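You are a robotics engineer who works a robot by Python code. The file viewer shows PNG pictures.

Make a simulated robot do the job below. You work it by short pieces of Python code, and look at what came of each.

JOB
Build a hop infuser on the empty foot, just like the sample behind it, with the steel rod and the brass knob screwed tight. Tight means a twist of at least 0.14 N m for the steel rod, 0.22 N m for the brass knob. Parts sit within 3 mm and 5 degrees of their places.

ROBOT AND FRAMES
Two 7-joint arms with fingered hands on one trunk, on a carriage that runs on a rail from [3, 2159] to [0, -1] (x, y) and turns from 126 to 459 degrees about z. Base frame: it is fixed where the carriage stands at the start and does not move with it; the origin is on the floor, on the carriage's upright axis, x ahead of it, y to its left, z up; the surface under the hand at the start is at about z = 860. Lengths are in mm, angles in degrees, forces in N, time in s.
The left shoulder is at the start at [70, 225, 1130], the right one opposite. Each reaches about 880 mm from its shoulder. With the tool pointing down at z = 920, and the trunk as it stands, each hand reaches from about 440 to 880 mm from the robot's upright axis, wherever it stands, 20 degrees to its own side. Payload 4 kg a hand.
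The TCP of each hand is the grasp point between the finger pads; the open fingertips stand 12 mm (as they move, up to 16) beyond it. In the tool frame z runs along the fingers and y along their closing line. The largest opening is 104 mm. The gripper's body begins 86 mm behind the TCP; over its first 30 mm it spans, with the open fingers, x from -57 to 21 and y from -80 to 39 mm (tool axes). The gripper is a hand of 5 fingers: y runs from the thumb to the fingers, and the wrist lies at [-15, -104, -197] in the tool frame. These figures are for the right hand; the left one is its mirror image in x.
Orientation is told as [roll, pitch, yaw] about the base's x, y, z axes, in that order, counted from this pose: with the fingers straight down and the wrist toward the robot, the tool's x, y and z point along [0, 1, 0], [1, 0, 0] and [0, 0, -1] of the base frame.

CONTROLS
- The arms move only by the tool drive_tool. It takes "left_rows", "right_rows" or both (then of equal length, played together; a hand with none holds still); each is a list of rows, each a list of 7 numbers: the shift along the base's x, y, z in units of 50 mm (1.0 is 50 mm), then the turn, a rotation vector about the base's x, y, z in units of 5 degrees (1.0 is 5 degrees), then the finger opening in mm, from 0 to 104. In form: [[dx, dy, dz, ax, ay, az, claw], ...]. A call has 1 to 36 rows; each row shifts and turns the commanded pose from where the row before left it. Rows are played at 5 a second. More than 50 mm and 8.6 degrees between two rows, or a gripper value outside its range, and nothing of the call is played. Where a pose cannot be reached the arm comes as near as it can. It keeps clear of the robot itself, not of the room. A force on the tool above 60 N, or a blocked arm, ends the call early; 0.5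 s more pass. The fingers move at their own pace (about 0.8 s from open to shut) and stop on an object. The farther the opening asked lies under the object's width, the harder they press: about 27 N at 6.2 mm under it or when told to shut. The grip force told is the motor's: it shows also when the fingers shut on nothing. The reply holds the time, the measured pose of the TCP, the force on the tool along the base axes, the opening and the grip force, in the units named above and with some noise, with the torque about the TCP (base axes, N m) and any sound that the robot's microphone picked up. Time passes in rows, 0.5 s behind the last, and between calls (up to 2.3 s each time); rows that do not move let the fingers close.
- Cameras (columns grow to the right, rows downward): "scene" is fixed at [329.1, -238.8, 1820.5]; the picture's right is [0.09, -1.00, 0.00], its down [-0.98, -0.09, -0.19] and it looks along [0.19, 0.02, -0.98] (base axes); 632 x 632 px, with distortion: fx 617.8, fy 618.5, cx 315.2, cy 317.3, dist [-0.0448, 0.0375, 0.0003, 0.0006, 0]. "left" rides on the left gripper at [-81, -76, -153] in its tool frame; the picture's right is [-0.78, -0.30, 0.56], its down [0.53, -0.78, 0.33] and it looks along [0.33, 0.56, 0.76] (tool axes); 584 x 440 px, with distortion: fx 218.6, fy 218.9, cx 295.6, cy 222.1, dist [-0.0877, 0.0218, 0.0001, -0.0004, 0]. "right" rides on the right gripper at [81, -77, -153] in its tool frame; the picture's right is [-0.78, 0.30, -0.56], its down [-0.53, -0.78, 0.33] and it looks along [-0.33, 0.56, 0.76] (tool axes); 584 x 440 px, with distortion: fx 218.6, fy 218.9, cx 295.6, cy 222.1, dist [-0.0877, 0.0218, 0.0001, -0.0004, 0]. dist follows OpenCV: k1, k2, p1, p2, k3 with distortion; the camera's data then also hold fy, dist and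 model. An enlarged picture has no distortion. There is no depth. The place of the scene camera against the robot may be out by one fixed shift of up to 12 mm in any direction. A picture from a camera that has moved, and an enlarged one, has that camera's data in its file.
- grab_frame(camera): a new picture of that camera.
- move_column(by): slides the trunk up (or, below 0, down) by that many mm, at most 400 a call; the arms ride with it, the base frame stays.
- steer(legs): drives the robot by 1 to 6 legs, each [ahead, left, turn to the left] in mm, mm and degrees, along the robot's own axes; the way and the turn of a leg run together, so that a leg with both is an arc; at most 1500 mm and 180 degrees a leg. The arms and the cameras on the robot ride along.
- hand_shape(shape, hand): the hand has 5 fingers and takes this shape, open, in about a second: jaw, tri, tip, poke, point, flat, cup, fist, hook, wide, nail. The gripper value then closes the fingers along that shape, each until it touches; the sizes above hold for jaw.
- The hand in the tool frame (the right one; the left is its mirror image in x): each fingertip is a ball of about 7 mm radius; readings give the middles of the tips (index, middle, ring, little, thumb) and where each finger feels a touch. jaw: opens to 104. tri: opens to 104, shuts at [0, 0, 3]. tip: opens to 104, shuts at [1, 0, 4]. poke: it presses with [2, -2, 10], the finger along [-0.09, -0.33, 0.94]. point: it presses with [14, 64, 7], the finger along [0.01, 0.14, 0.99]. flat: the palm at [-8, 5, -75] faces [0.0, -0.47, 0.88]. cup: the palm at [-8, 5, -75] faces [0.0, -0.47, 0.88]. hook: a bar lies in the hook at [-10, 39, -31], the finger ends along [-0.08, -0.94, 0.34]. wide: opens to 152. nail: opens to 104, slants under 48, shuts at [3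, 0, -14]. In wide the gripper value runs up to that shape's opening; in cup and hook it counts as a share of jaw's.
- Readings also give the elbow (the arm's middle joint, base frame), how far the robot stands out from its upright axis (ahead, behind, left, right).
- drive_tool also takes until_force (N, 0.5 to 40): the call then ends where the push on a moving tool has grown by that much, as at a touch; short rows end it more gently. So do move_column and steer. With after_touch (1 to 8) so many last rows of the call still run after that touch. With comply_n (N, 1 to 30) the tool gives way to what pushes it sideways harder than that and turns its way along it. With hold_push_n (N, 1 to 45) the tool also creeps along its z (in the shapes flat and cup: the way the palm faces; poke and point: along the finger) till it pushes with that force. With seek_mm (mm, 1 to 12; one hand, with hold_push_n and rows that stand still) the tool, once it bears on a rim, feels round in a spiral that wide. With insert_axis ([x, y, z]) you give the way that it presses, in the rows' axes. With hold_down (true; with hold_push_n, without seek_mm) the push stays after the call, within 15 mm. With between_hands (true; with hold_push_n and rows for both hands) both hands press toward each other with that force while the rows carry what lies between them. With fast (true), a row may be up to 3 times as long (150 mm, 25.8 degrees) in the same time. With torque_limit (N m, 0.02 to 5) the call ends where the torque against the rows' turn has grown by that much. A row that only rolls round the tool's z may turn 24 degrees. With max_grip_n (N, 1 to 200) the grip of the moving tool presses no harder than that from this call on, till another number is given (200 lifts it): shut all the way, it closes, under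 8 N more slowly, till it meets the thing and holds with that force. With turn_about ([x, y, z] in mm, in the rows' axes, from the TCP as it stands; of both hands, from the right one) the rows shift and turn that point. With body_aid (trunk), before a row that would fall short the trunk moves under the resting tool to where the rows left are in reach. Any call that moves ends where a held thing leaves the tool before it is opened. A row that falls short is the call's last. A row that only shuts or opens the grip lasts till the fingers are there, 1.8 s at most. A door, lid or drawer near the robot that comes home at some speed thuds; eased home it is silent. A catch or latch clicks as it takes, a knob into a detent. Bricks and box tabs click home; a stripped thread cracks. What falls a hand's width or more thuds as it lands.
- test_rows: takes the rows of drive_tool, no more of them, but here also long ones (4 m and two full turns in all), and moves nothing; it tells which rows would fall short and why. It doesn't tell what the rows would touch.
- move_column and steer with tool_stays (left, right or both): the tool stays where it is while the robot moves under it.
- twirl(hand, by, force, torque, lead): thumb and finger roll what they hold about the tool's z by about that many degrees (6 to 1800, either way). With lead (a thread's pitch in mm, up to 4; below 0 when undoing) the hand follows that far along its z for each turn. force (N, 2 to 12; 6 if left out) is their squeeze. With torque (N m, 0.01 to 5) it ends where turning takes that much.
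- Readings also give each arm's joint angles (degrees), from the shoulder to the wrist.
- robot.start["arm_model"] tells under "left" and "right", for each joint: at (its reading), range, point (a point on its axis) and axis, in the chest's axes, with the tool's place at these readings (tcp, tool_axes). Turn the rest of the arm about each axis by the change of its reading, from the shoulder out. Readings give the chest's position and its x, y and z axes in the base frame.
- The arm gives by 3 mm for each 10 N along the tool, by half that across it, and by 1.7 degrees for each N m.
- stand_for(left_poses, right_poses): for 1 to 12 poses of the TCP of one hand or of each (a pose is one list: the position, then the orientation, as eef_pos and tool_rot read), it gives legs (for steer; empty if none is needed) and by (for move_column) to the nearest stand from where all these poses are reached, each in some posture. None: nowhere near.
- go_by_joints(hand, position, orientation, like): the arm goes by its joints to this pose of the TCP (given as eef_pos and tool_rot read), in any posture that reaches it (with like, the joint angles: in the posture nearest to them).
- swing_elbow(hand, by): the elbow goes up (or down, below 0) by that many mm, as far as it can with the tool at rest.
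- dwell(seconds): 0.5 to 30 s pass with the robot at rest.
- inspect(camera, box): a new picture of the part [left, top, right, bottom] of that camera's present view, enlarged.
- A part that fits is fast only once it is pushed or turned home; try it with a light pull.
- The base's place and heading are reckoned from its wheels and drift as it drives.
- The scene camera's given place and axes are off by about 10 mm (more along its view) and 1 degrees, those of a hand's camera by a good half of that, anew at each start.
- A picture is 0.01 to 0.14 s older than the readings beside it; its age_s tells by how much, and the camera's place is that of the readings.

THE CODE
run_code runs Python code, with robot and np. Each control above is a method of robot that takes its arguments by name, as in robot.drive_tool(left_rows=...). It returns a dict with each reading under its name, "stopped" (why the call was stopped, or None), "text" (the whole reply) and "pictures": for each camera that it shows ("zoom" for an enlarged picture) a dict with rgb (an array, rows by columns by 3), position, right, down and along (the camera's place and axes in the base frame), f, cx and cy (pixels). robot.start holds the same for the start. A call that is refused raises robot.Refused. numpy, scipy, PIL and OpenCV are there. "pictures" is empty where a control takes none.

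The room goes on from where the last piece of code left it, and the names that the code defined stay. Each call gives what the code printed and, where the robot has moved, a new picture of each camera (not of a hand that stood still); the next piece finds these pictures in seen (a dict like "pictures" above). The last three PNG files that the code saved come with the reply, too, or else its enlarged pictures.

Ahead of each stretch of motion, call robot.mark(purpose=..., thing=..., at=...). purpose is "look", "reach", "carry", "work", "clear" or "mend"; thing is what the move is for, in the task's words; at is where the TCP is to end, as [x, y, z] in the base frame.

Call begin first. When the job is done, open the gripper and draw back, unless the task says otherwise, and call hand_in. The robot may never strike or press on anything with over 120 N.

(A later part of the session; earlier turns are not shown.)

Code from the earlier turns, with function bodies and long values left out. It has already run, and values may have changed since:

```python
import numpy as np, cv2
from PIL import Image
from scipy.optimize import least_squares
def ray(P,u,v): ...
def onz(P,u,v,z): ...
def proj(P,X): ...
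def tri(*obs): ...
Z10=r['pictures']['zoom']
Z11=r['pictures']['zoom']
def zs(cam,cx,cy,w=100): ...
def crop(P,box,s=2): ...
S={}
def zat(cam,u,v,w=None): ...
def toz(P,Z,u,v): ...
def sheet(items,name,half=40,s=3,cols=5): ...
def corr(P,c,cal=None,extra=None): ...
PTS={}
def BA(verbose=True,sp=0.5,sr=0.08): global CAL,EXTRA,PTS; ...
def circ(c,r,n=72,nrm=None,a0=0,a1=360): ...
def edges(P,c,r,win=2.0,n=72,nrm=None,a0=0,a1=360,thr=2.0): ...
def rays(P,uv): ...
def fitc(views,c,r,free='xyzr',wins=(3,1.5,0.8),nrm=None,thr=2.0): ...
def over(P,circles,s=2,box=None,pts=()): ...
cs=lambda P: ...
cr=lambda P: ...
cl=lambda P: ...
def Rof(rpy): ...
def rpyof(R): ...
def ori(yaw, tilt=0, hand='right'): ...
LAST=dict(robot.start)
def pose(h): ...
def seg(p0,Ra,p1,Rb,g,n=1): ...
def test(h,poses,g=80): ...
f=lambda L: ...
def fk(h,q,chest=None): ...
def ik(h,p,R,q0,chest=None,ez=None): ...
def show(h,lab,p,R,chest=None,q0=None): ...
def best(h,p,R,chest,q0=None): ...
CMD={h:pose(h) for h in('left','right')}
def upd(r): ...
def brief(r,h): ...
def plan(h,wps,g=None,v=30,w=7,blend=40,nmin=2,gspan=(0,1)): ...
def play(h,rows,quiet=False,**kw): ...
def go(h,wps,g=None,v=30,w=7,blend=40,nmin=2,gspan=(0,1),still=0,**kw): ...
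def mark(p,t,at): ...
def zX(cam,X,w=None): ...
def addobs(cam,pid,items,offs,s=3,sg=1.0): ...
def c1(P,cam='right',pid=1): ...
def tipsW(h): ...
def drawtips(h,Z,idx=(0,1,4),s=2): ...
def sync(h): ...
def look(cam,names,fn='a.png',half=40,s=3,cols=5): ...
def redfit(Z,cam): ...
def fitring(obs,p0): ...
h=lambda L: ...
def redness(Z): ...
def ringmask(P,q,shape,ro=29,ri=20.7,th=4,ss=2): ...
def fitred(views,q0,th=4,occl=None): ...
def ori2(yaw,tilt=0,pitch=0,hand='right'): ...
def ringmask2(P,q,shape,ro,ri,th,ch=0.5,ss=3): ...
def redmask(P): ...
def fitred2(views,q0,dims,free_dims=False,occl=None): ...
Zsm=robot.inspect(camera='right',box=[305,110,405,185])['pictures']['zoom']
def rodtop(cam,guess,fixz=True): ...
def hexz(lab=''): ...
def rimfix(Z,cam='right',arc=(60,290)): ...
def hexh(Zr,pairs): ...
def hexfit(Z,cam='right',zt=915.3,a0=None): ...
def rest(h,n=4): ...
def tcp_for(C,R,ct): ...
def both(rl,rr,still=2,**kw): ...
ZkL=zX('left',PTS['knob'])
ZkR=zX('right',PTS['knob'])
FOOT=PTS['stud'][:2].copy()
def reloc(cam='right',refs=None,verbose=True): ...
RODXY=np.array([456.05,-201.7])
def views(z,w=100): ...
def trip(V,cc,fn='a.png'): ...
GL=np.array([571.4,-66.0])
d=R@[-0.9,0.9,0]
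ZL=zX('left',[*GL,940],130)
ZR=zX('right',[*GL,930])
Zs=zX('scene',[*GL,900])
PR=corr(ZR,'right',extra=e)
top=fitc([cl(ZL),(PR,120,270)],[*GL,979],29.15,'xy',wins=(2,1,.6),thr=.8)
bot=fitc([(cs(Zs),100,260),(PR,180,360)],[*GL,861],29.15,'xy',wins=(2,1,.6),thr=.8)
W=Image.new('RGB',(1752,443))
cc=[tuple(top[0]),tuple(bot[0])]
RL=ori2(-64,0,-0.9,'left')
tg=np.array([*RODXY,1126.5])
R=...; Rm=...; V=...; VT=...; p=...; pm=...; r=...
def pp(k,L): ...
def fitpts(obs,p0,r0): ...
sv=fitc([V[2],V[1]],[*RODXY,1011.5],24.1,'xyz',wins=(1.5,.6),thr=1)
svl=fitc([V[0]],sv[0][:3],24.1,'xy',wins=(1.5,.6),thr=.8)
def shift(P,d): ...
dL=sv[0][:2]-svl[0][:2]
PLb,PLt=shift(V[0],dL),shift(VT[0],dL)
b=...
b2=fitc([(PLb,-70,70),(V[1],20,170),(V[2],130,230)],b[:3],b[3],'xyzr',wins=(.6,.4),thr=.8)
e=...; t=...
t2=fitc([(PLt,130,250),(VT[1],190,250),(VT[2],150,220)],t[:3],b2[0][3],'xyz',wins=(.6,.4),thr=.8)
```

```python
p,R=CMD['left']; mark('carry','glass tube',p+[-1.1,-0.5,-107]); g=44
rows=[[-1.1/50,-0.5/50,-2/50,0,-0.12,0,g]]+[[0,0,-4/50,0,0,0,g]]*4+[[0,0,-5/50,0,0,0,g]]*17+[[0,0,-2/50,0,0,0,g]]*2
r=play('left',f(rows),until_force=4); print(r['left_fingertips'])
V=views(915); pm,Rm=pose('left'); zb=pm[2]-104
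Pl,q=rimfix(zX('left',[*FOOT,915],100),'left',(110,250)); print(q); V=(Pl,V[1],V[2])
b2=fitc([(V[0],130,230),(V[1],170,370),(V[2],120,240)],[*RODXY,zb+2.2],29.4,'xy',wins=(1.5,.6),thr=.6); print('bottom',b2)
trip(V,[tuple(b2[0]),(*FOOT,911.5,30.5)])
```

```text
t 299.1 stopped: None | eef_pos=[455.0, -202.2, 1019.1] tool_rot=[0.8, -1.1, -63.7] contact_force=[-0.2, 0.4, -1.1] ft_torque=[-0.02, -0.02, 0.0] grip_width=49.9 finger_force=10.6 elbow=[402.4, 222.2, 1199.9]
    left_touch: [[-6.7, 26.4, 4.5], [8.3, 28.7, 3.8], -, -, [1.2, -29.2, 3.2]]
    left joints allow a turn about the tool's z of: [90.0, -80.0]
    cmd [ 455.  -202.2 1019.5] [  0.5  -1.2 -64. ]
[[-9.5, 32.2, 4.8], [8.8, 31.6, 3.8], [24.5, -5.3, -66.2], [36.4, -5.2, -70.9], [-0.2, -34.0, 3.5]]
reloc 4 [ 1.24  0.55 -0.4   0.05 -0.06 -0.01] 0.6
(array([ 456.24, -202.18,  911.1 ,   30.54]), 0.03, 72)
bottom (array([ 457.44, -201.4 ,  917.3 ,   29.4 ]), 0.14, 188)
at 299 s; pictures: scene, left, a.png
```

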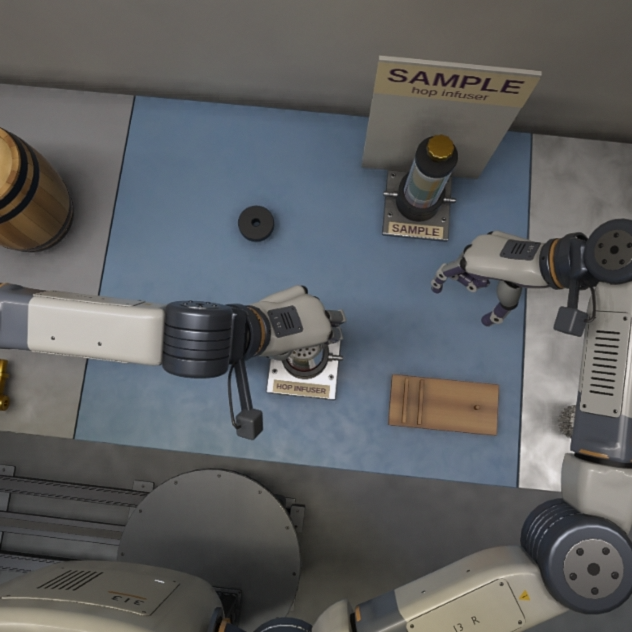

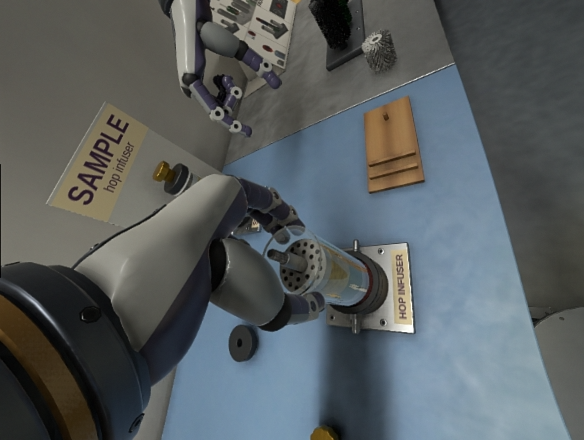

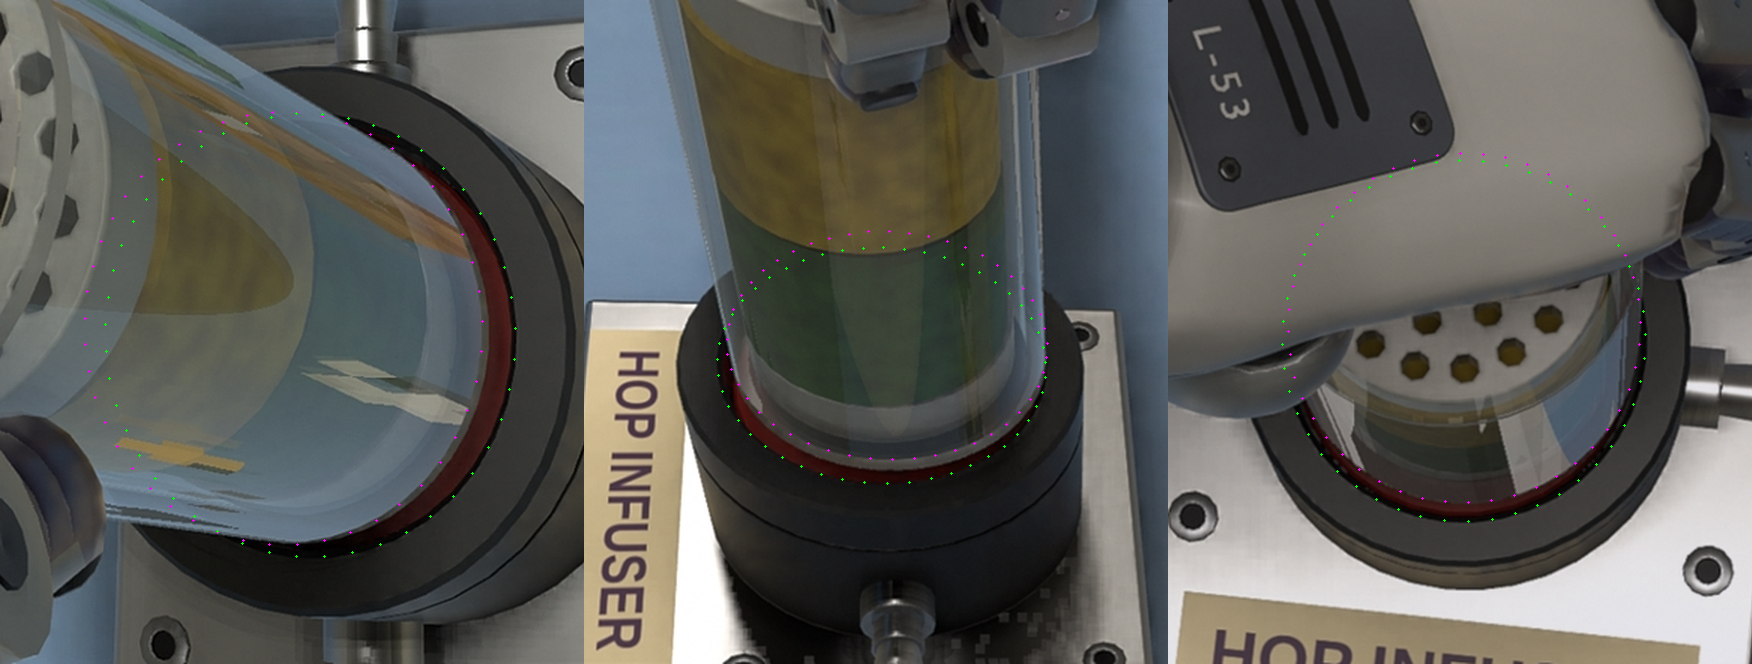

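```python
p,R=CMD['left']; mark('carry','glass tube',p+[-0.6,0,-11.5]); g=44
rows=[[-0.6/50,0,-1/50,0,0.06,0,g]]+[[0,0,-1.5/50,0,0,0,g]]*11
r=play('left',f(rows),until_force=5); print(r['left_fingertips'])
V=views(915); pm,Rm=pose('left'); VT=views(1015)
trip(V,[]); trip(VT,[(*RODXY,pm[2]+11,29.4)],'b.png')
```

```text
t 301.7 stopped: stopped in row 10 (left hand): the force on the tool changed by as much as was asked; the commanded pose now lies on the row's line, as far along as the tool got | eef_pos=[455.0, -201.7, 1011.1] tool_rot=[0.4, -0.9, -63.5] contact_force=[0.4, -0.7, 0.5] ft_torque=[0.03, 0.03, 0.0] grip_width=49.9 finger_force=10.9 elbow=[403.2, 221.1, 1193.5]
    left_touch: [[-8.2, 26.7, 3.8], [8.6, 28.2, 4.1], -, -, [0.4, -29.0, 2.5]]
    left joints allow a turn about the tool's z of: [90.0, -80.0]
    stopped in row 10 (left hand): the force on the tool changed by as much as was asked; the commanded pose now lies on the row's line, as far along as the tool got
    cmd [ 455.  -201.7 1011.1] [  0.4  -0.9 -63.5]
[[-9.5, 32.2, 4.8], [8.8, 31.6, 3.8], [24.5, -5.3, -66.2], [36.4, -5.2, -70.9], [-0.6, -33.4, 2.6]]
reloc 4 [ 1.26  0.52 -0.51  0.03 -0.07  0.  ] 0.4
reloc 4 [ 1.26  0.53 -0.51  0.03 -0.07  0.  ] 0.4
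at 302 s; pictures: scene, left, a.png, b.png
```

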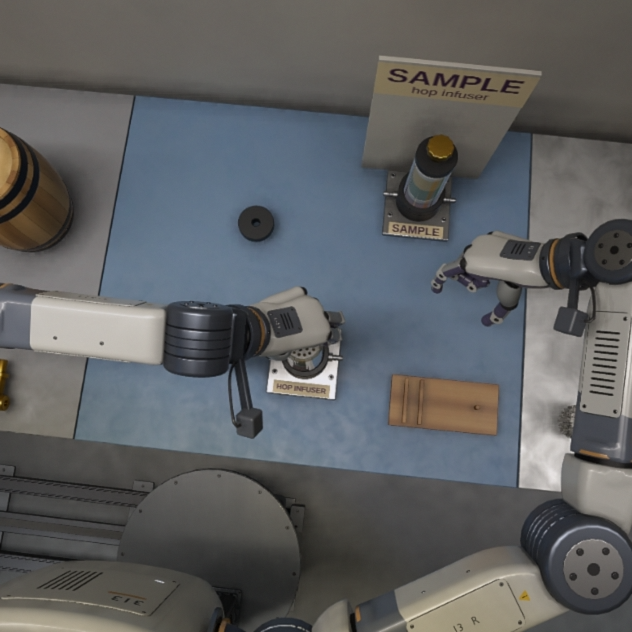

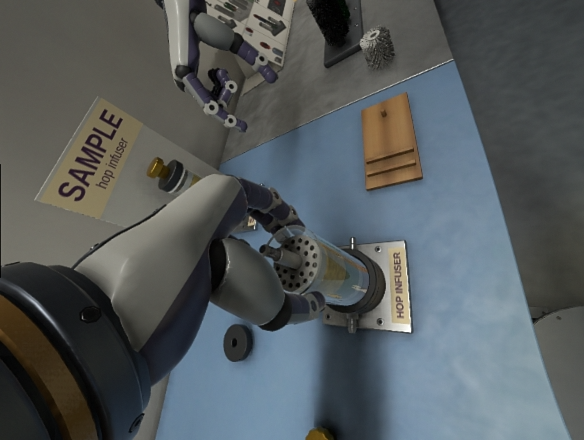

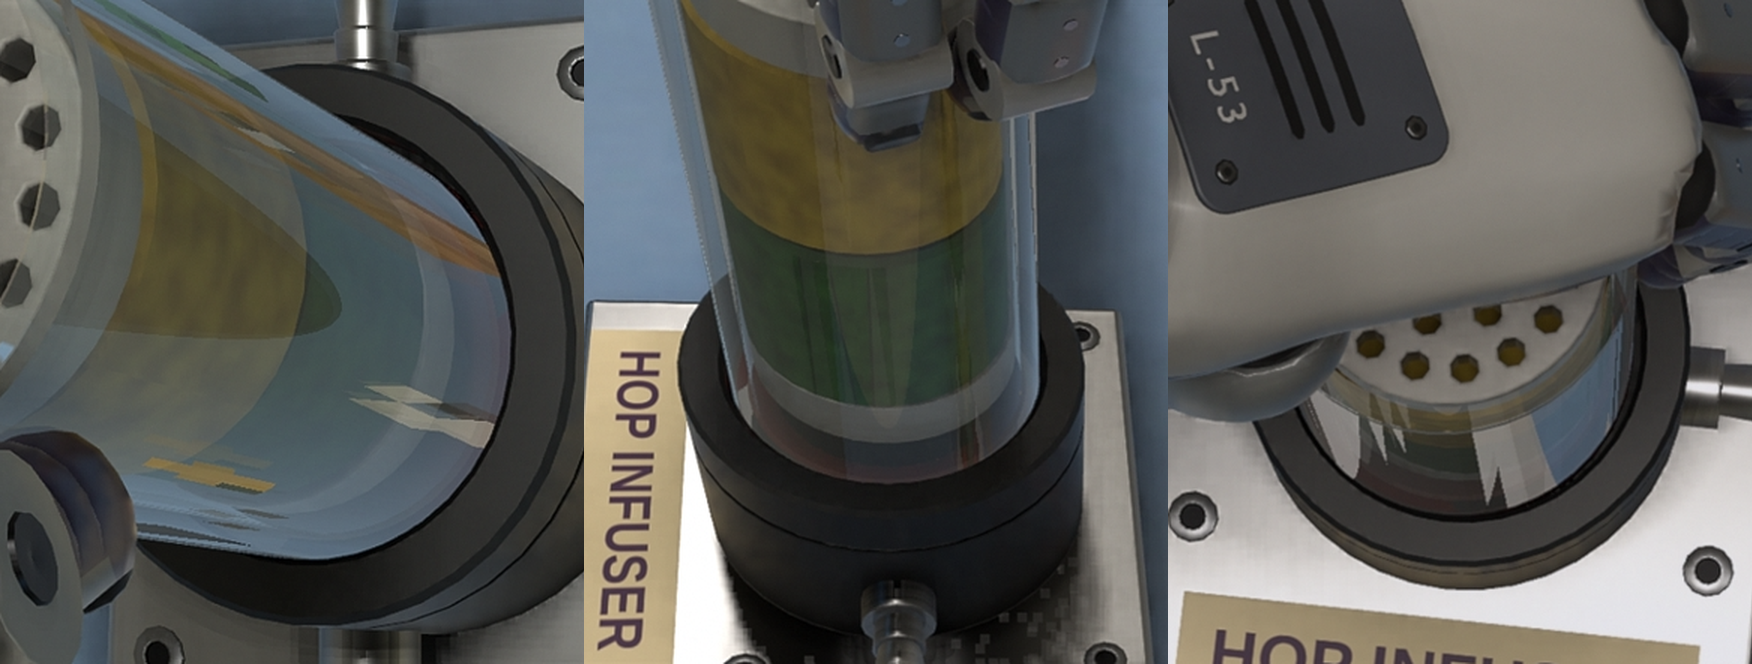

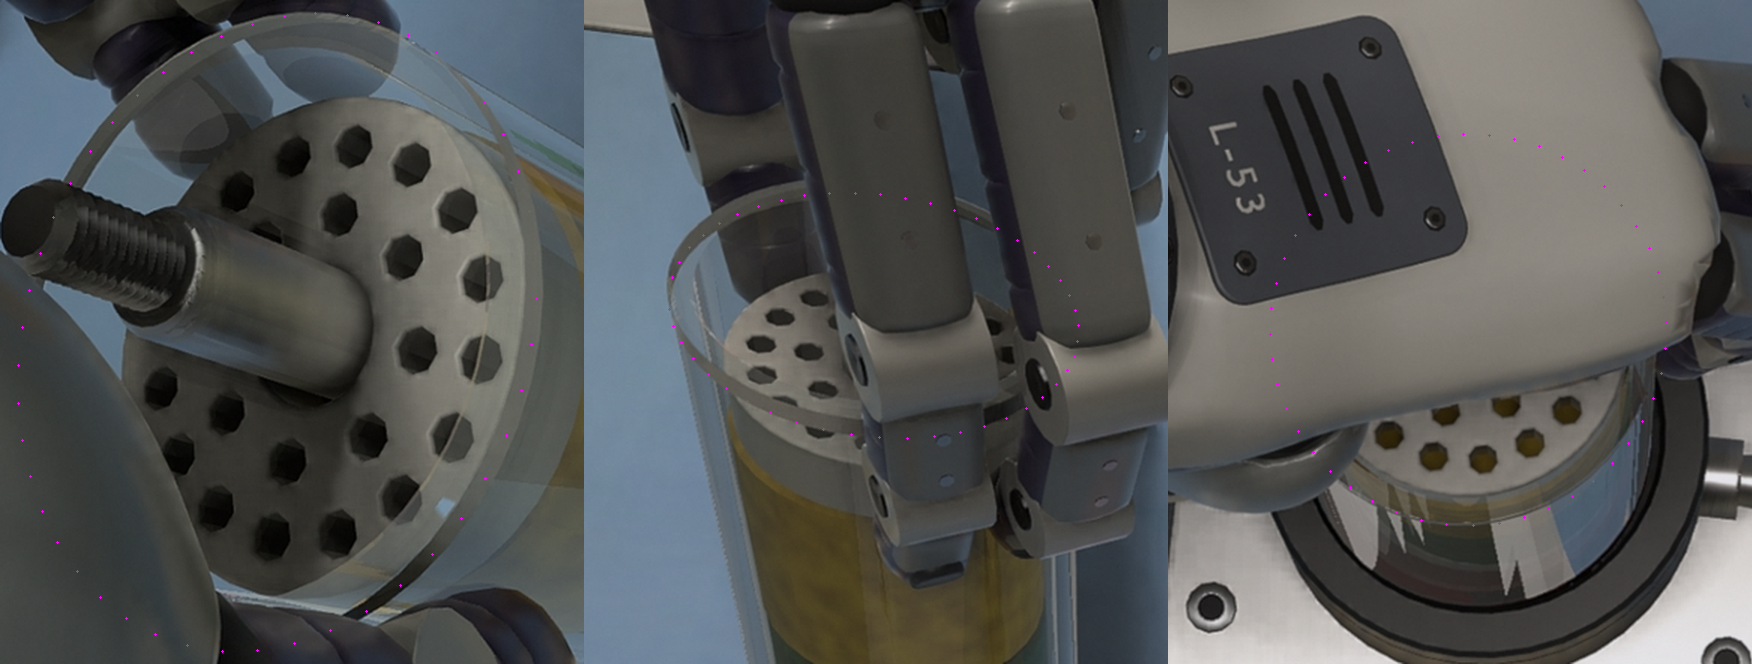

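```python
LD=PTS['lid'][:2].copy(); RLd=ori2(-48,0,-0.9,'left'); TL=tcp_for([*LD,874.0],RLd,[0,0.3,3.7]); print(TL,PTS['lid'])
p,R=CMD['left']; mark('clear','glass tube',p+[0,0,60])
r=play('left',f([[0,0,0,0,0,0,60],[0,0,0,0,0,0,72],[0,0,3/50,0,0,0,76]]),quiet=True); print(r['stopped'])
p,R=CMD['left']
rows=plan('left',[(p+[0,0,58],R),(p+[62,32,60],ori2(-60,0,-.9,'left')),(TL+[-14,-7,75],RLd),(TL+[0,0,40],RLd),(TL+[0,0,3],RLd)],g=78,v=26,blend=18)
print(robot.test_rows(left_rows=f(rows))['text'])
mark('reach','black lid',TL)
r=play('left',f(rows+[[0]*6+[78]]*2)); print(r['left_fingertips'])
ZL=zX('left',[*LD,875],110); pm,Rm=pose('left')
q=fitc([cl(ZL)],[*LD,879.3],7,'xy',wins=(3,1.5,.6),thr=.4); q2=fitc([cl(ZL)],q[0][:3],29.4,'xy',wins=(2,1,.6),thr=.5); print(q,q2,Rm.T@(q2[0][:3]-[0,0,2.3]-pm))
over(cl(ZL),[tuple(q[0]),tuple(q2[0])],s=1.5).save('b.png')
Zs=zX('scene',[*FOOT,1000]); ZR=zX('right',[*RODXY,1000],100); PR=corr(ZR,'right',extra=reloc())
gt=fitc([(cs(Zs),100,260),(PR,170,370)],[*RODXY,1021.5],29.4,'xyz',wins=(1.5,.6),thr=.6); print('glass top band',gt)
W=Image.new('RGB',(1752,664)); W.paste(over(PR,[tuple(gt[0])],s=1.5),(0,0)); W.paste(over(cs(Zs),[tuple(gt[0])],s=1.5,box=(24,94,608,537)),(876,0)); W.save('a.png')
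```

```text
[666.08883648 -96.95109683 877.69483134] [666.32843881 -97.21720217 879.46179706]
None
every row is in reach
left fingertips at the last pose, as now bent (base frame): [[688.0, -136.0, 877.0], [702.0, -124.0, 877.0], [678.0, -73.0, 936.0], [686.0, -65.0, 942.0], [635.0, -62.0, 876.0]]
t 307.6 stopped: None | eef_pos=[666.2, -96.3, 880.0] tool_rot=[0.2, -1.1, -48.3] contact_force=[-0.1, -0.1, -0.7] ft_torque=[-0.03, -0.02, 0.01] grip_width=79.0 finger_force=0.0 elbow=[411.1, 248.2, 1101.9]
    left_mean force: [0.11, -0.07, -0.03]
    left joints allow a turn about the tool's z of: [40.0, -90.0]
    cmd [666.1 -97.  880.7] [ -0.   -0.9 -48. ]
[[-8.8, 44.8, 4.7], [8.5, 46.4, 4.6], [24.1, -6.8, -56.2], [36.1, -8.0, -61.7], [0.1, -45.7, 2.7]]
(array([665.31, -98.16, 879.3 ,   7.  ]), 0.19, 67) (array([665.08, -98.58, 879.3 ,  29.4 ]), 0.23, 67) [-2.36347981  0.89950832  3.00959266]
reloc 4 [ 1.2   0.51 -0.52  0.05 -0.08 -0.01] 0.7
glass top band (array([ 455.99, -200.82, 1021.02,   29.4 ]), 0.14, 122)
at 308 s; pictures: scene, left, b.png, a.png
```

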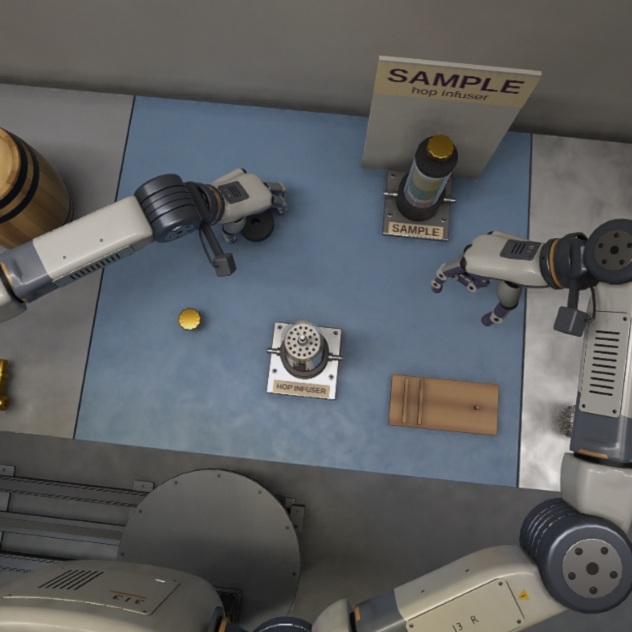

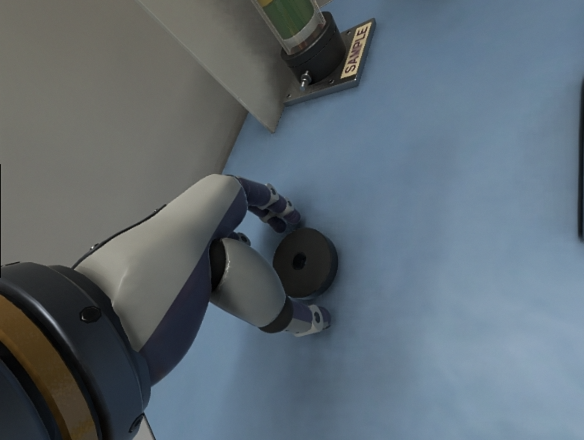

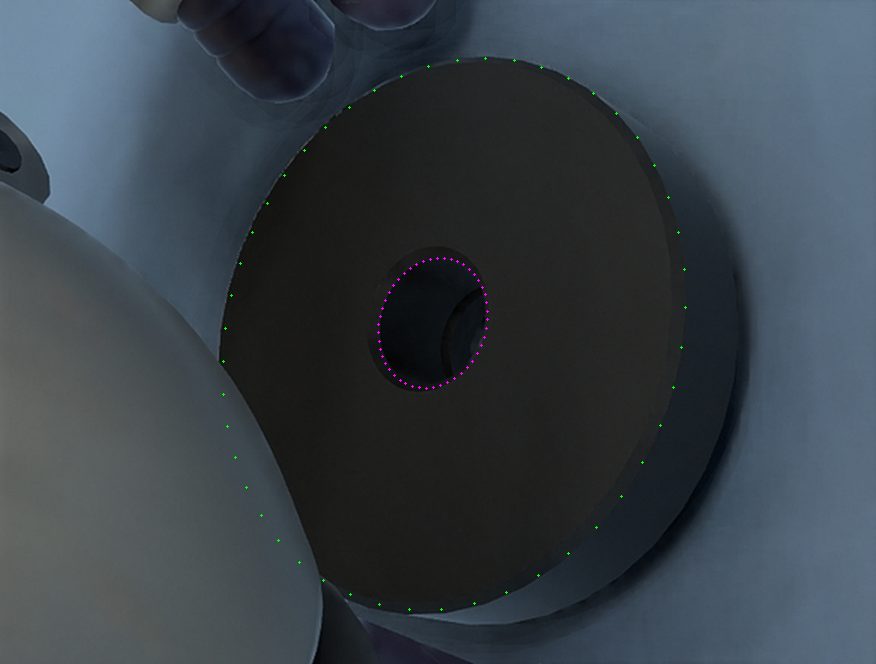

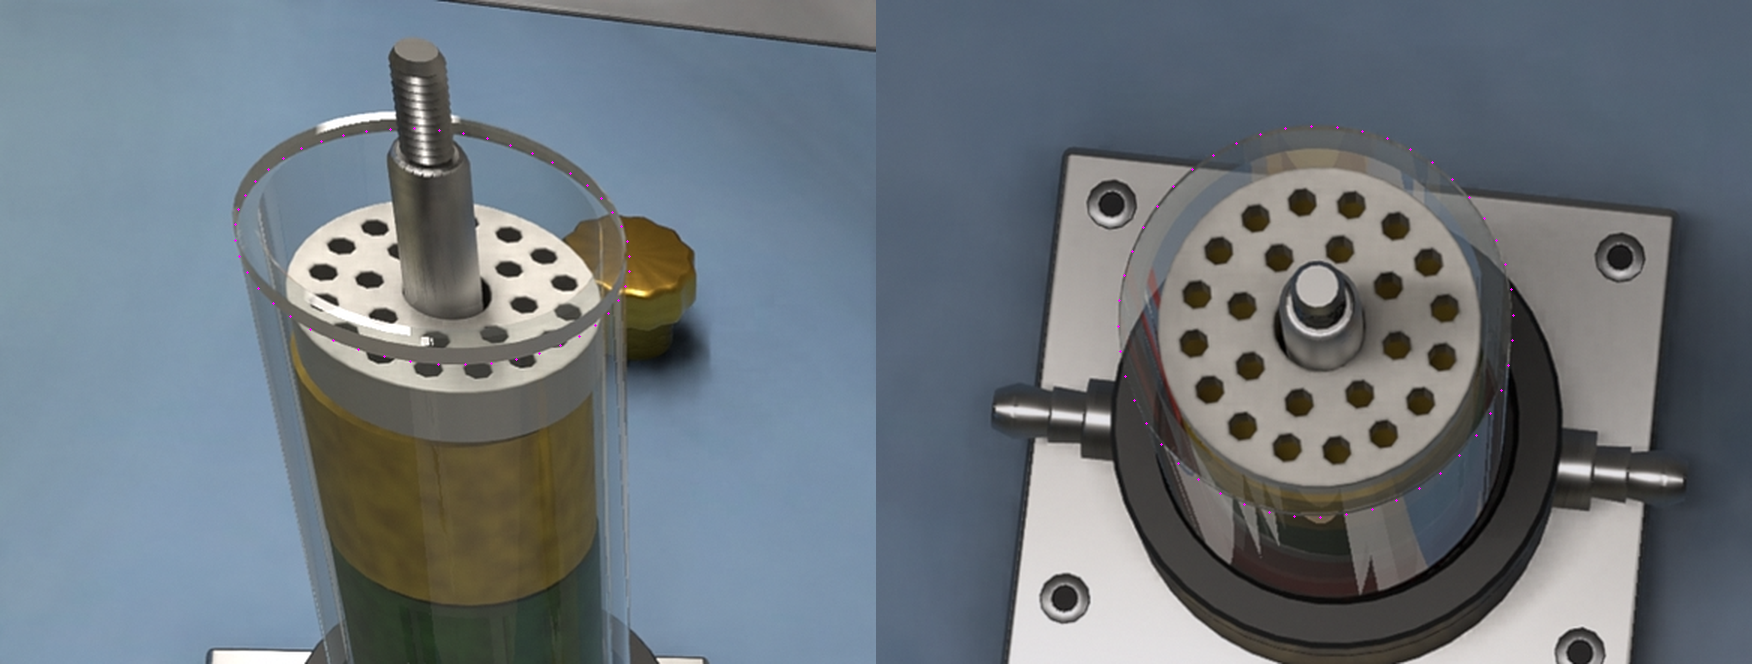

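```python
p,R=CMD['left']; d=R@[-1.9,0.5,0]+[0,0,-3]; mark('reach','black lid',p+d)
r=play('left',f([[*(d/50),0,0,0,69],[0,0,0,0,0,0,63],[0,0,0,0,0,0,44],[0,0,0,0,0,0,44],[0,0,0,0,0,0,44]]),max_grip_n=8); print(r['left_fingertips'])
ZL=zX('left',[*LD,875],110); pm,Rm=pose('left')
q2=fitc([cl(ZL)],[665.1,-98.6,879.3],29.4,'xy',wins=(2.5,1,.6),thr=.5); ctL=Rm.T@(q2[0][:3]+[0,0,.7]-pm); print(q2,ctL)
if r['left_finger_force']>4 and r['left_grip_width']>48:
    p,R=CMD['left']; RL=ori2(-66,0,-0.9,'left'); tg=tcp_for([*RODXY,1076.5],RL,[-0.2,0.3,-3]); print(tg)
    mark('carry','black lid',tg)
    rows=[[0,0,3/50,0,0,0,44],[0,0,9/50,0,0,0,44]]; CMD['left']=(p+[0,0,12],R)
    rows+=plan('left',[(p+[-30,-12,110],R),((545,-150,1086),ori2(-60,0,-.9,'left')),(tg+[10,6,12],RL),(tg,RL)],v=26,blend=24); CMD['left']=(p,R)
    r=play('left',f(rows+[[0]*6+[44]]*3)); print(r['left_fingertips'])
    V=views(1068); pm,Rm=pose('left')
    top=fitc([(V[2],120,250),(V[1],130,240),V[0]],pm+Rm@[-.2,.3,-2.3],29.4,'xyz',wins=(2.5,1.2,.6),thr=.5); print('top',top,Rm.T@(top[0][:3]-pm))
    trip(V,[tuple(top[0]),(*RODXY,1052.7,3)])
```

```text
t 309.9 stopped: None | eef_pos=[663.9, -97.3, 876.4] tool_rot=[0.2, -1.1, -48.3] contact_force=[0.3, -1.5, -0.1] ft_torque=[0.0, 0.0, -0.01] grip_width=51.5 finger_force=7.8 elbow=[409.7, 245.8, 1098.1]
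    left_mean force: [0.28, -0.11, -0.14]
    left_touch: [[-7.6, 26.8, 3.9], [7.7, 28.3, 4.7], -, -, [-0.2, -30.2, 2.6]]
    left joints allow a turn about the tool's z of: [50.0, -90.0]
    cmd [665.  -98.6 877.7] [ -0.   -0.9 -48. ]
[[-8.6, 31.5, 4.4], [9.5, 31.8, 4.7], [25.3, -7.2, -59.8], [35.7, -7.2, -66.0], [0.6, -35.4, 2.7]]
(array([664.79, -98.08, 879.3 ,  29.4 ]), 0.16, 68) [ 0.15811275  1.24332716 -3.57626033]
[ 456.12986938 -201.38767089 1073.49565791]
t 314.2 stopped: None | eef_pos=[455.1, -201.1, 1071.4] tool_rot=[0.0, -1.1, -66.4] contact_force=[0.0, -0.4, -0.5] ft_torque=[-0.01, 0.01, -0.02] grip_width=51.5 finger_force=7.7 elbow=[399.5, 218.3, 1215.2]
    left_mean force: [-0.17, -0.23, -0.74]
    left_touch: [[-8.3, 26.2, 3.3], [7.3, 27.5, 4.3], -, -, [-1.8, -29.8, 2.7]]
    left joints allow a turn about the tool's z of: [80.0, -80.0]
    cmd [ 456.1 -201.4 1073.5] [  0.   -0.9 -66. ]
[[-8.6, 31.5, 4.4], [9.5, 31.8, 4.7], [25.3, -3.3, -66.1], [36.2, -5.0, -70.5], [-0.9, -35.4, 2.8]]
reloc 3 [ 1.15  0.6  -0.42  0.03 -0.08  0.02] 0.2
top (array([ 455.95, -201.77, 1075.05,   29.4 ]), 0.17, 200) [ 0.51067447  1.02415451 -3.631008  ]
at 314 s; pictures: scene, left, a.png
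```

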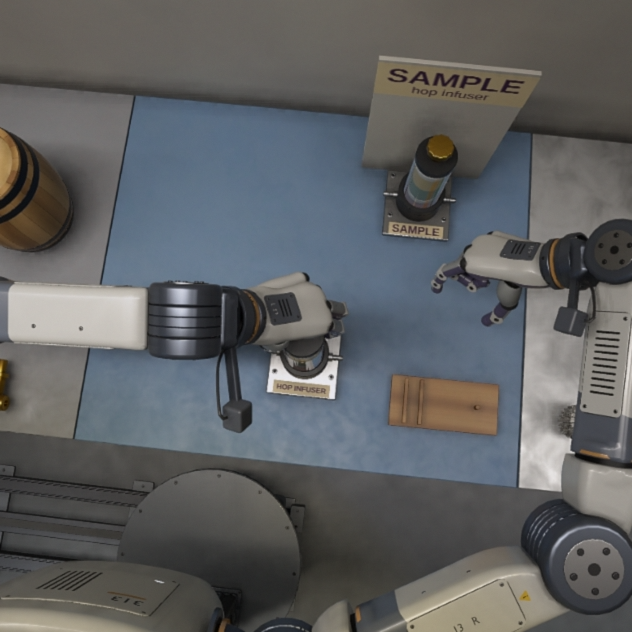

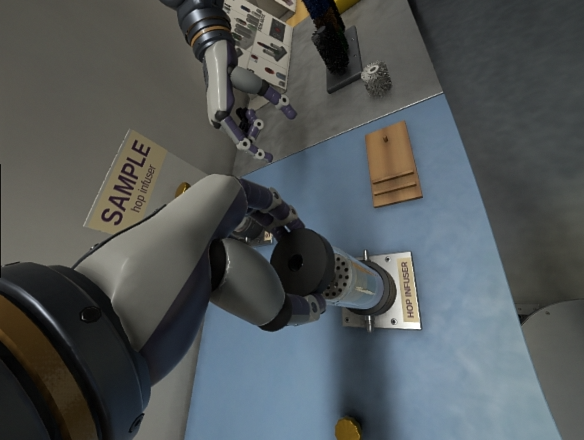

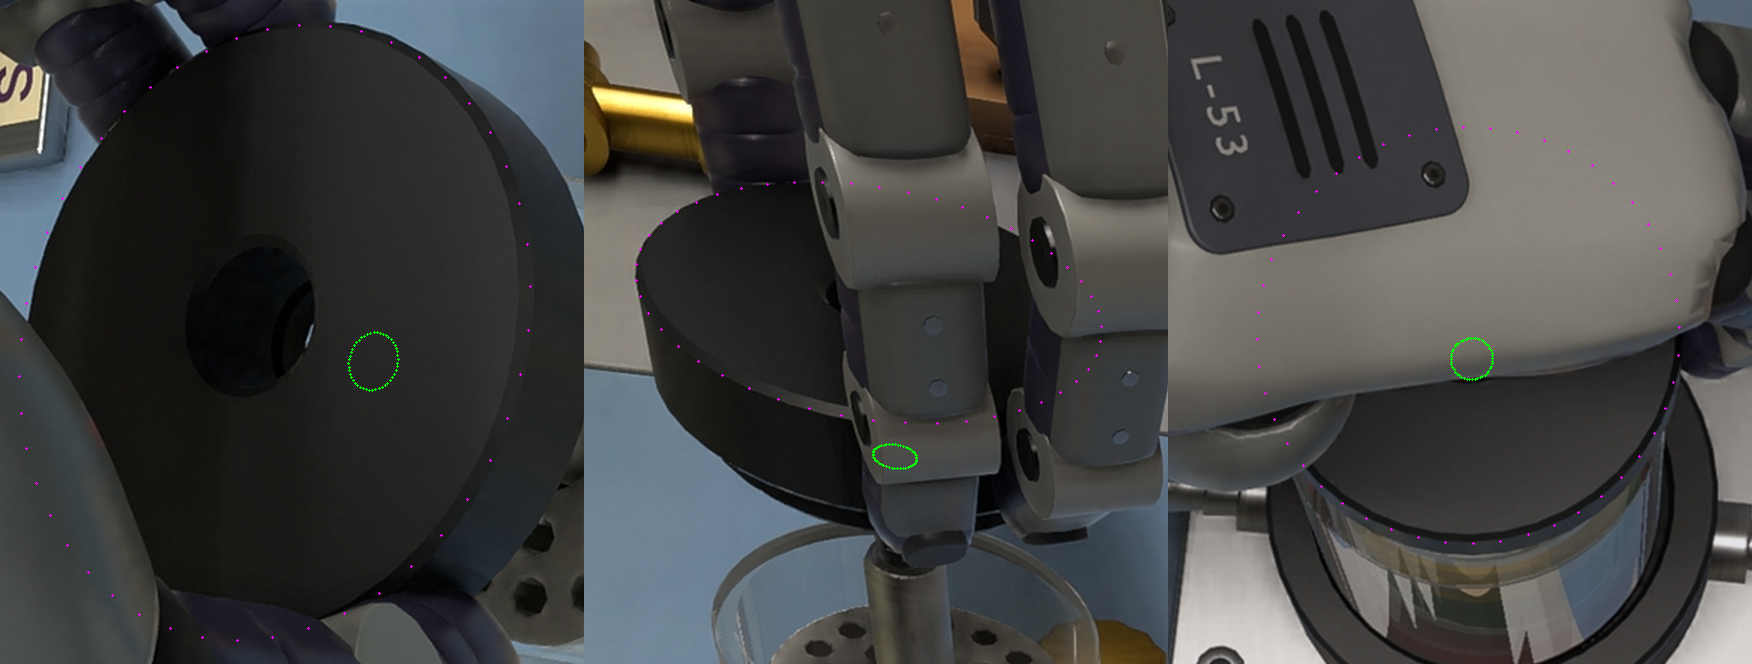

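```python
p,R=CMD['left']; mark('carry','black lid',p+[0.1,0.4,-38]); g=44
rows=[[0.1/50,0.4/50,-1/50,0,0,0,g]]+[[0,0,-4/50,0,0,0,g]]*7+[[0,0,-1.5/50,0,0,0,g]]*11
r=play('left',f(rows),until_force=5); print(r['left_fingertips'])
V=views(1028); pm,Rm=pose('left')
top=fitc([(V[2],120,250),(V[1],130,240),V[0]],pm+Rm@[.5,1,-3.6],29.4,'xyz',wins=(2.5,1.2,.6),thr=.5); print('top',top,Rm.T@(top[0][:3]-pm))
print('sample lid',fitc([cs(Z10),c1(Z11,pid=0),c1(Zsm,pid=4)],[*PTS['smknob'][:2],1037],29.4,'xyz',wins=(2,1,.6),thr=.5),PTS['smknob'])
trip(V,[tuple(top[0])])
```

```text
t 318.2 stopped: stopped in row 18 (left hand): the force on the tool changed by as much as was asked; the commanded pose now lies on the row's line, as far along as the tool got | eef_pos=[455.3, -200.4, 1034.4] tool_rot=[0.0, -1.0, -66.5] contact_force=[0.3, -0.3, 0.2] ft_torque=[0.04, 0.06, 0.0] grip_width=52.1 finger_force=8.0 elbow=[402.2, 223.2, 1196.1]
    left_touch: [[-7.8, 27.5, 3.7], [7.3, 27.7, 3.5], -, -, [-0.7, -29.6, 3.7]]
    left joints allow a turn about the tool's z of: [90.0, -90.0]
    stopped in row 18 (left hand): the force on the tool changed by as much as was asked; the commanded pose now lies on the row's line, as far along as the tool got
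    cmd [ 455.3 -200.4 1034.4] [  0.   -1.  -66.5]
[[-8.6, 31.5, 4.4], [9.5, 31.8, 4.7], [25.3, -3.3, -66.1], [36.2, -5.0, -70.5], [0.2, -36.0, 2.6]]
reloc 3 [ 1.2   0.6  -0.56  0.03 -0.08  0.03] 0.3
top (array([ 455.47, -201.29, 1038.17,   29.4 ]), 0.16, 189) [-0.19898646  0.94963175 -3.75399839]
sample lid (array([ 735.34, -362.65, 1038.28,   29.4 ]), 0.24, 158) [ 736.94153826 -362.43287484 1063.19663108]
at 318 s; pictures: scene, left, a.png
```

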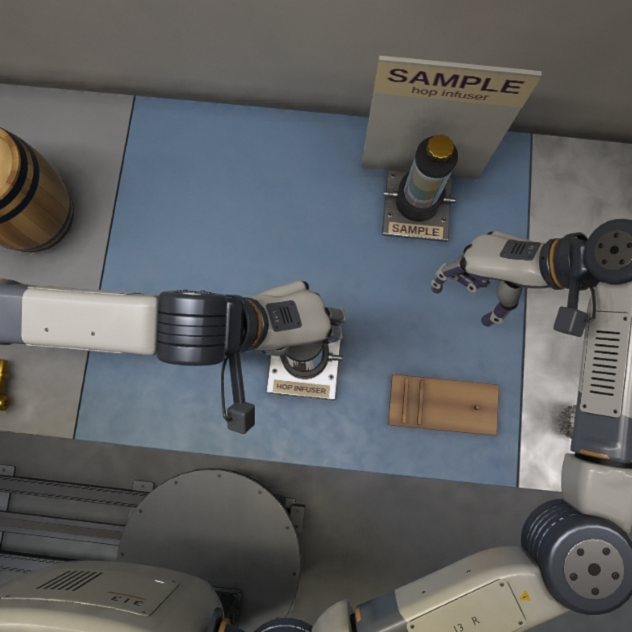

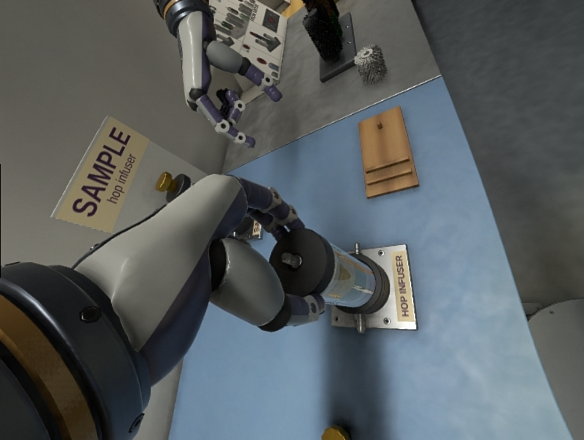

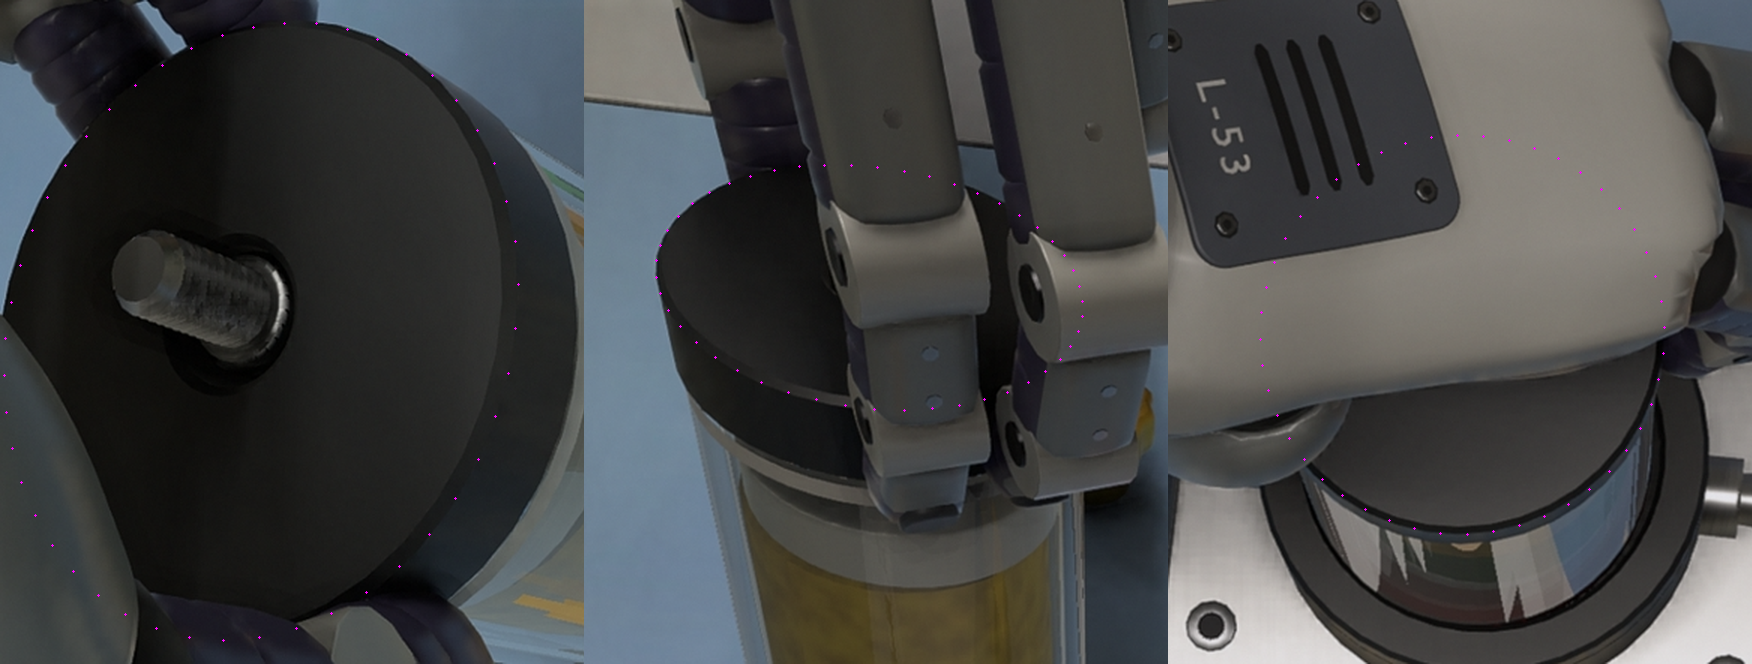

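```python
KN=PTS['knob'][:2].copy(); print(PTS['knob'])
kq=fitc([cs(S['knob']),c1(ZkL,'left',1)],[*KN,885.5],16.5,'xyzr',wins=(2,1.5),thr=1); print(kq)
print('head bottom / neck',[onz(c1(ZkR,'right',6),892-584,v-443,z).round(1) for v,z in[(722,874),(749,860)]])
RK=ori2(-40,0,-0.9,'left'); TK=tcp_for([*KN,880.0],RK,[0,0.3,3.7])
for y0 in (20,10,0):
    L=[((*RODXY,1075),ori2(-66,0,0,'left')),(TK+[0,0,120],RK),(TK,RK),(TK+[0,0,200],ori2(-25,0,0,'left')),((*RODXY,1085),ori2(y0,0,0,'left')),((*RODXY,1062),ori2(y0,0,0,'left'))]+[((*RODXY,1062),ori2(y,0,0,'left')) for y in(-40,-80,-110,-130,-150)]
    print(y0,test('left',L,g=40)['text'])
for y in (20,0,-66,-130,-150): print(y,best('left',(*RODXY,1062),ori2(y,0,0,'left'),[0,0,1128],q0=np.array(LAST['left_joint angles'])))
```

```text
[493.02133974 -12.56468989 886.27754239]
(array([493.37, -12.74, 887.19,  16.86]), 0.38, 144)
head bottom / neck [array([492.7, -26.2, 874. ]), array([492.7, -25.1, 860. ])]
20 every row is in reach
left fingertips at the last pose, as now bent (base frame): [[424.0, -210.0, 1058.0], [433.0, -225.0, 1058.0], [472.0, -221.0, 1128.0], [479.0, -231.0, 1133.0], [487.0, -183.0, 1059.0]]
10 every row is in reach
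left fingertips at the last pose, as now bent (base frame): [[424.0, -210.0, 1058.0], [433.0, -225.0, 1058.0], [472.0, -221.0, 1128.0], [479.0, -231.0, 1133.0], [487.0, -183.0, 1059.0]]
0 every row is in reach
left fingertips at the last pose, as now bent (base frame): [[424.0, -210.0, 1058.0], [433.0, -225.0, 1058.0], [472.0, -221.0, 1128.0], [479.0, -231.0, 1133.0], [487.0, -183.0, 1059.0]]
20 [ 113.  -19.  -88.   76.   78. -105.  110.] err 0 margin 4 elbow [ 361.   97. 1251.] wrist [ 353. -223. 1259.]
0 [112. -12. -87.  84.  75. -95.  96.] err 0 margin 11 elbow [ 374.  133. 1250.] wrist [ 351. -187. 1259.]
-66 [111.   2. -91.  89.  96. -56.  25.] err 0 margin 25 elbow [ 388.  218. 1249.] wrist [ 427. -100. 1259.]
-130 [111.  -9. -99.  57. 148. -77. -69.] err 0 margin 14 elbow [ 381.  150. 1244.] wrist [ 535. -131. 1259.]
-150 [ 112.  -19. -106.   40.  158.  -93.  -92.] err 0 margin 4 elbow [ 364.   95. 1240.] wrist [ 554. -163. 1259.]
at 318 s; pictures: scene
```

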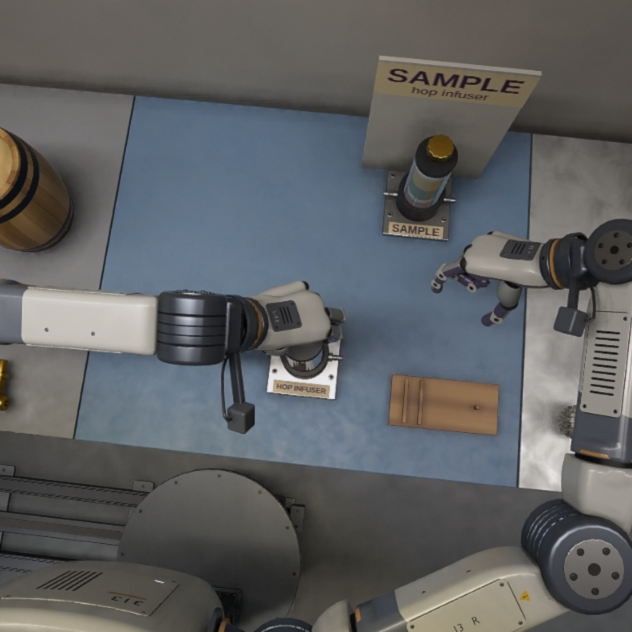

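```python
KN=np.array([493.2,-12.7]); RK=ori2(-44,0,-0.9,'left'); TK=tcp_for([*KN,880.5],RK,[0,0.3,3.7])
p,R=CMD['left']; mark('clear','black lid',p+[0,0,40])
r=play('left',f([[0.4/50,0,0.2/50,0,0,0,60],[0,0,0,0,0,0,70],[0,0,3/50,0,0,0,72]]),quiet=True); print(r['stopped'])
p,R=CMD['left']
mark('reach','brass knob',TK)
r=go('left',[(p+[0,0,40],R),(p+[16,92,40],ori2(-56,0,-.9,'left')),(TK+[-2,-8,85],RK),(TK+[0,0,40],RK),(TK+[0,0,4],RK)],g=52,v=26,blend=18,gspan=(.3,.8),still=2); print(r['left_fingertips'])
ZL=zX('left',[*KN,882],96); pm,Rm=pose('left')
def knobc(P,c):
    return fitc([P],c,16.2,'xy',wins=(3,2,1.6),thr=1.5)
q=knobc(cl(ZL),[*KN,886.3]); print(q,Rm.T@(q[0][:3]-[0,0,2]-pm))
over(cl(ZL),[tuple(q[0])],s=1.5,pts=tipsW('left')[[0,1,4]]).save('b.png')
Zs=zX('scene',[*FOOT,1020]); ZR=zX('right',[*RODXY,1010],100); e=reloc(); PR=corr(ZR,'right',extra=e)
lt=fitc([cs(Zs),PR],[*RODXY,1038.2],29.4,'xyzab',wins=(1.5,.6),thr=.5); print('lid',lt,'rod',fitc([cs(Zs),PR],[*RODXY,1052.7],3,'xyz',wins=(1.2,.6)))
W=Image.new('RGB',(1752,664)); W.paste(over(PR,[],s=1.5),(0,0)); W.paste(over(cs(Zs),[],s=1.5,box=(24,94,608,537)),(876,0)); W.save('a.png')
```

```text
None
t 323.7 stopped: None | eef_pos=[492.3, -12.4, 887.8] tool_rot=[0.0, -1.0, -43.8] contact_force=[-0.1, 0.2, -0.1] ft_torque=[-0.03, 0.01, 0.0] grip_width=51.0 finger_force=0.0 elbow=[369.7, 387.5, 1120.4]
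    left_mean force: [0.22, 0.03, -0.26]
    left joints allow a turn about the tool's z of: [200.0, -130.0]
    cmd [492.9 -12.5 888.2] [  0.   -0.9 -44. ]
[[-9.7, 33.6, 5.1], [10.1, 32.8, 4.2], [25.4, -7.5, -55.0], [35.7, -7.1, -61.7], [-0.5, -33.9, 2.8]]
(array([493.36, -12.73, 886.3 ,  16.2 ]), 0.56, 51) [0.49549089 0.93223836 3.51680543]
reloc 3 [ 1.17  0.65 -0.4   0.04 -0.08  0.02] 0.3
lid (array([ 456.43, -200.71, 1038.01,   29.4 ,    0.02,   -0.01]), 0.15, 127) rod (array([ 455.88, -201.79, 1053.  ,    3.  ]), 0.08, 144)
at 324 s; pictures: scene, left, b.png, a.png
```

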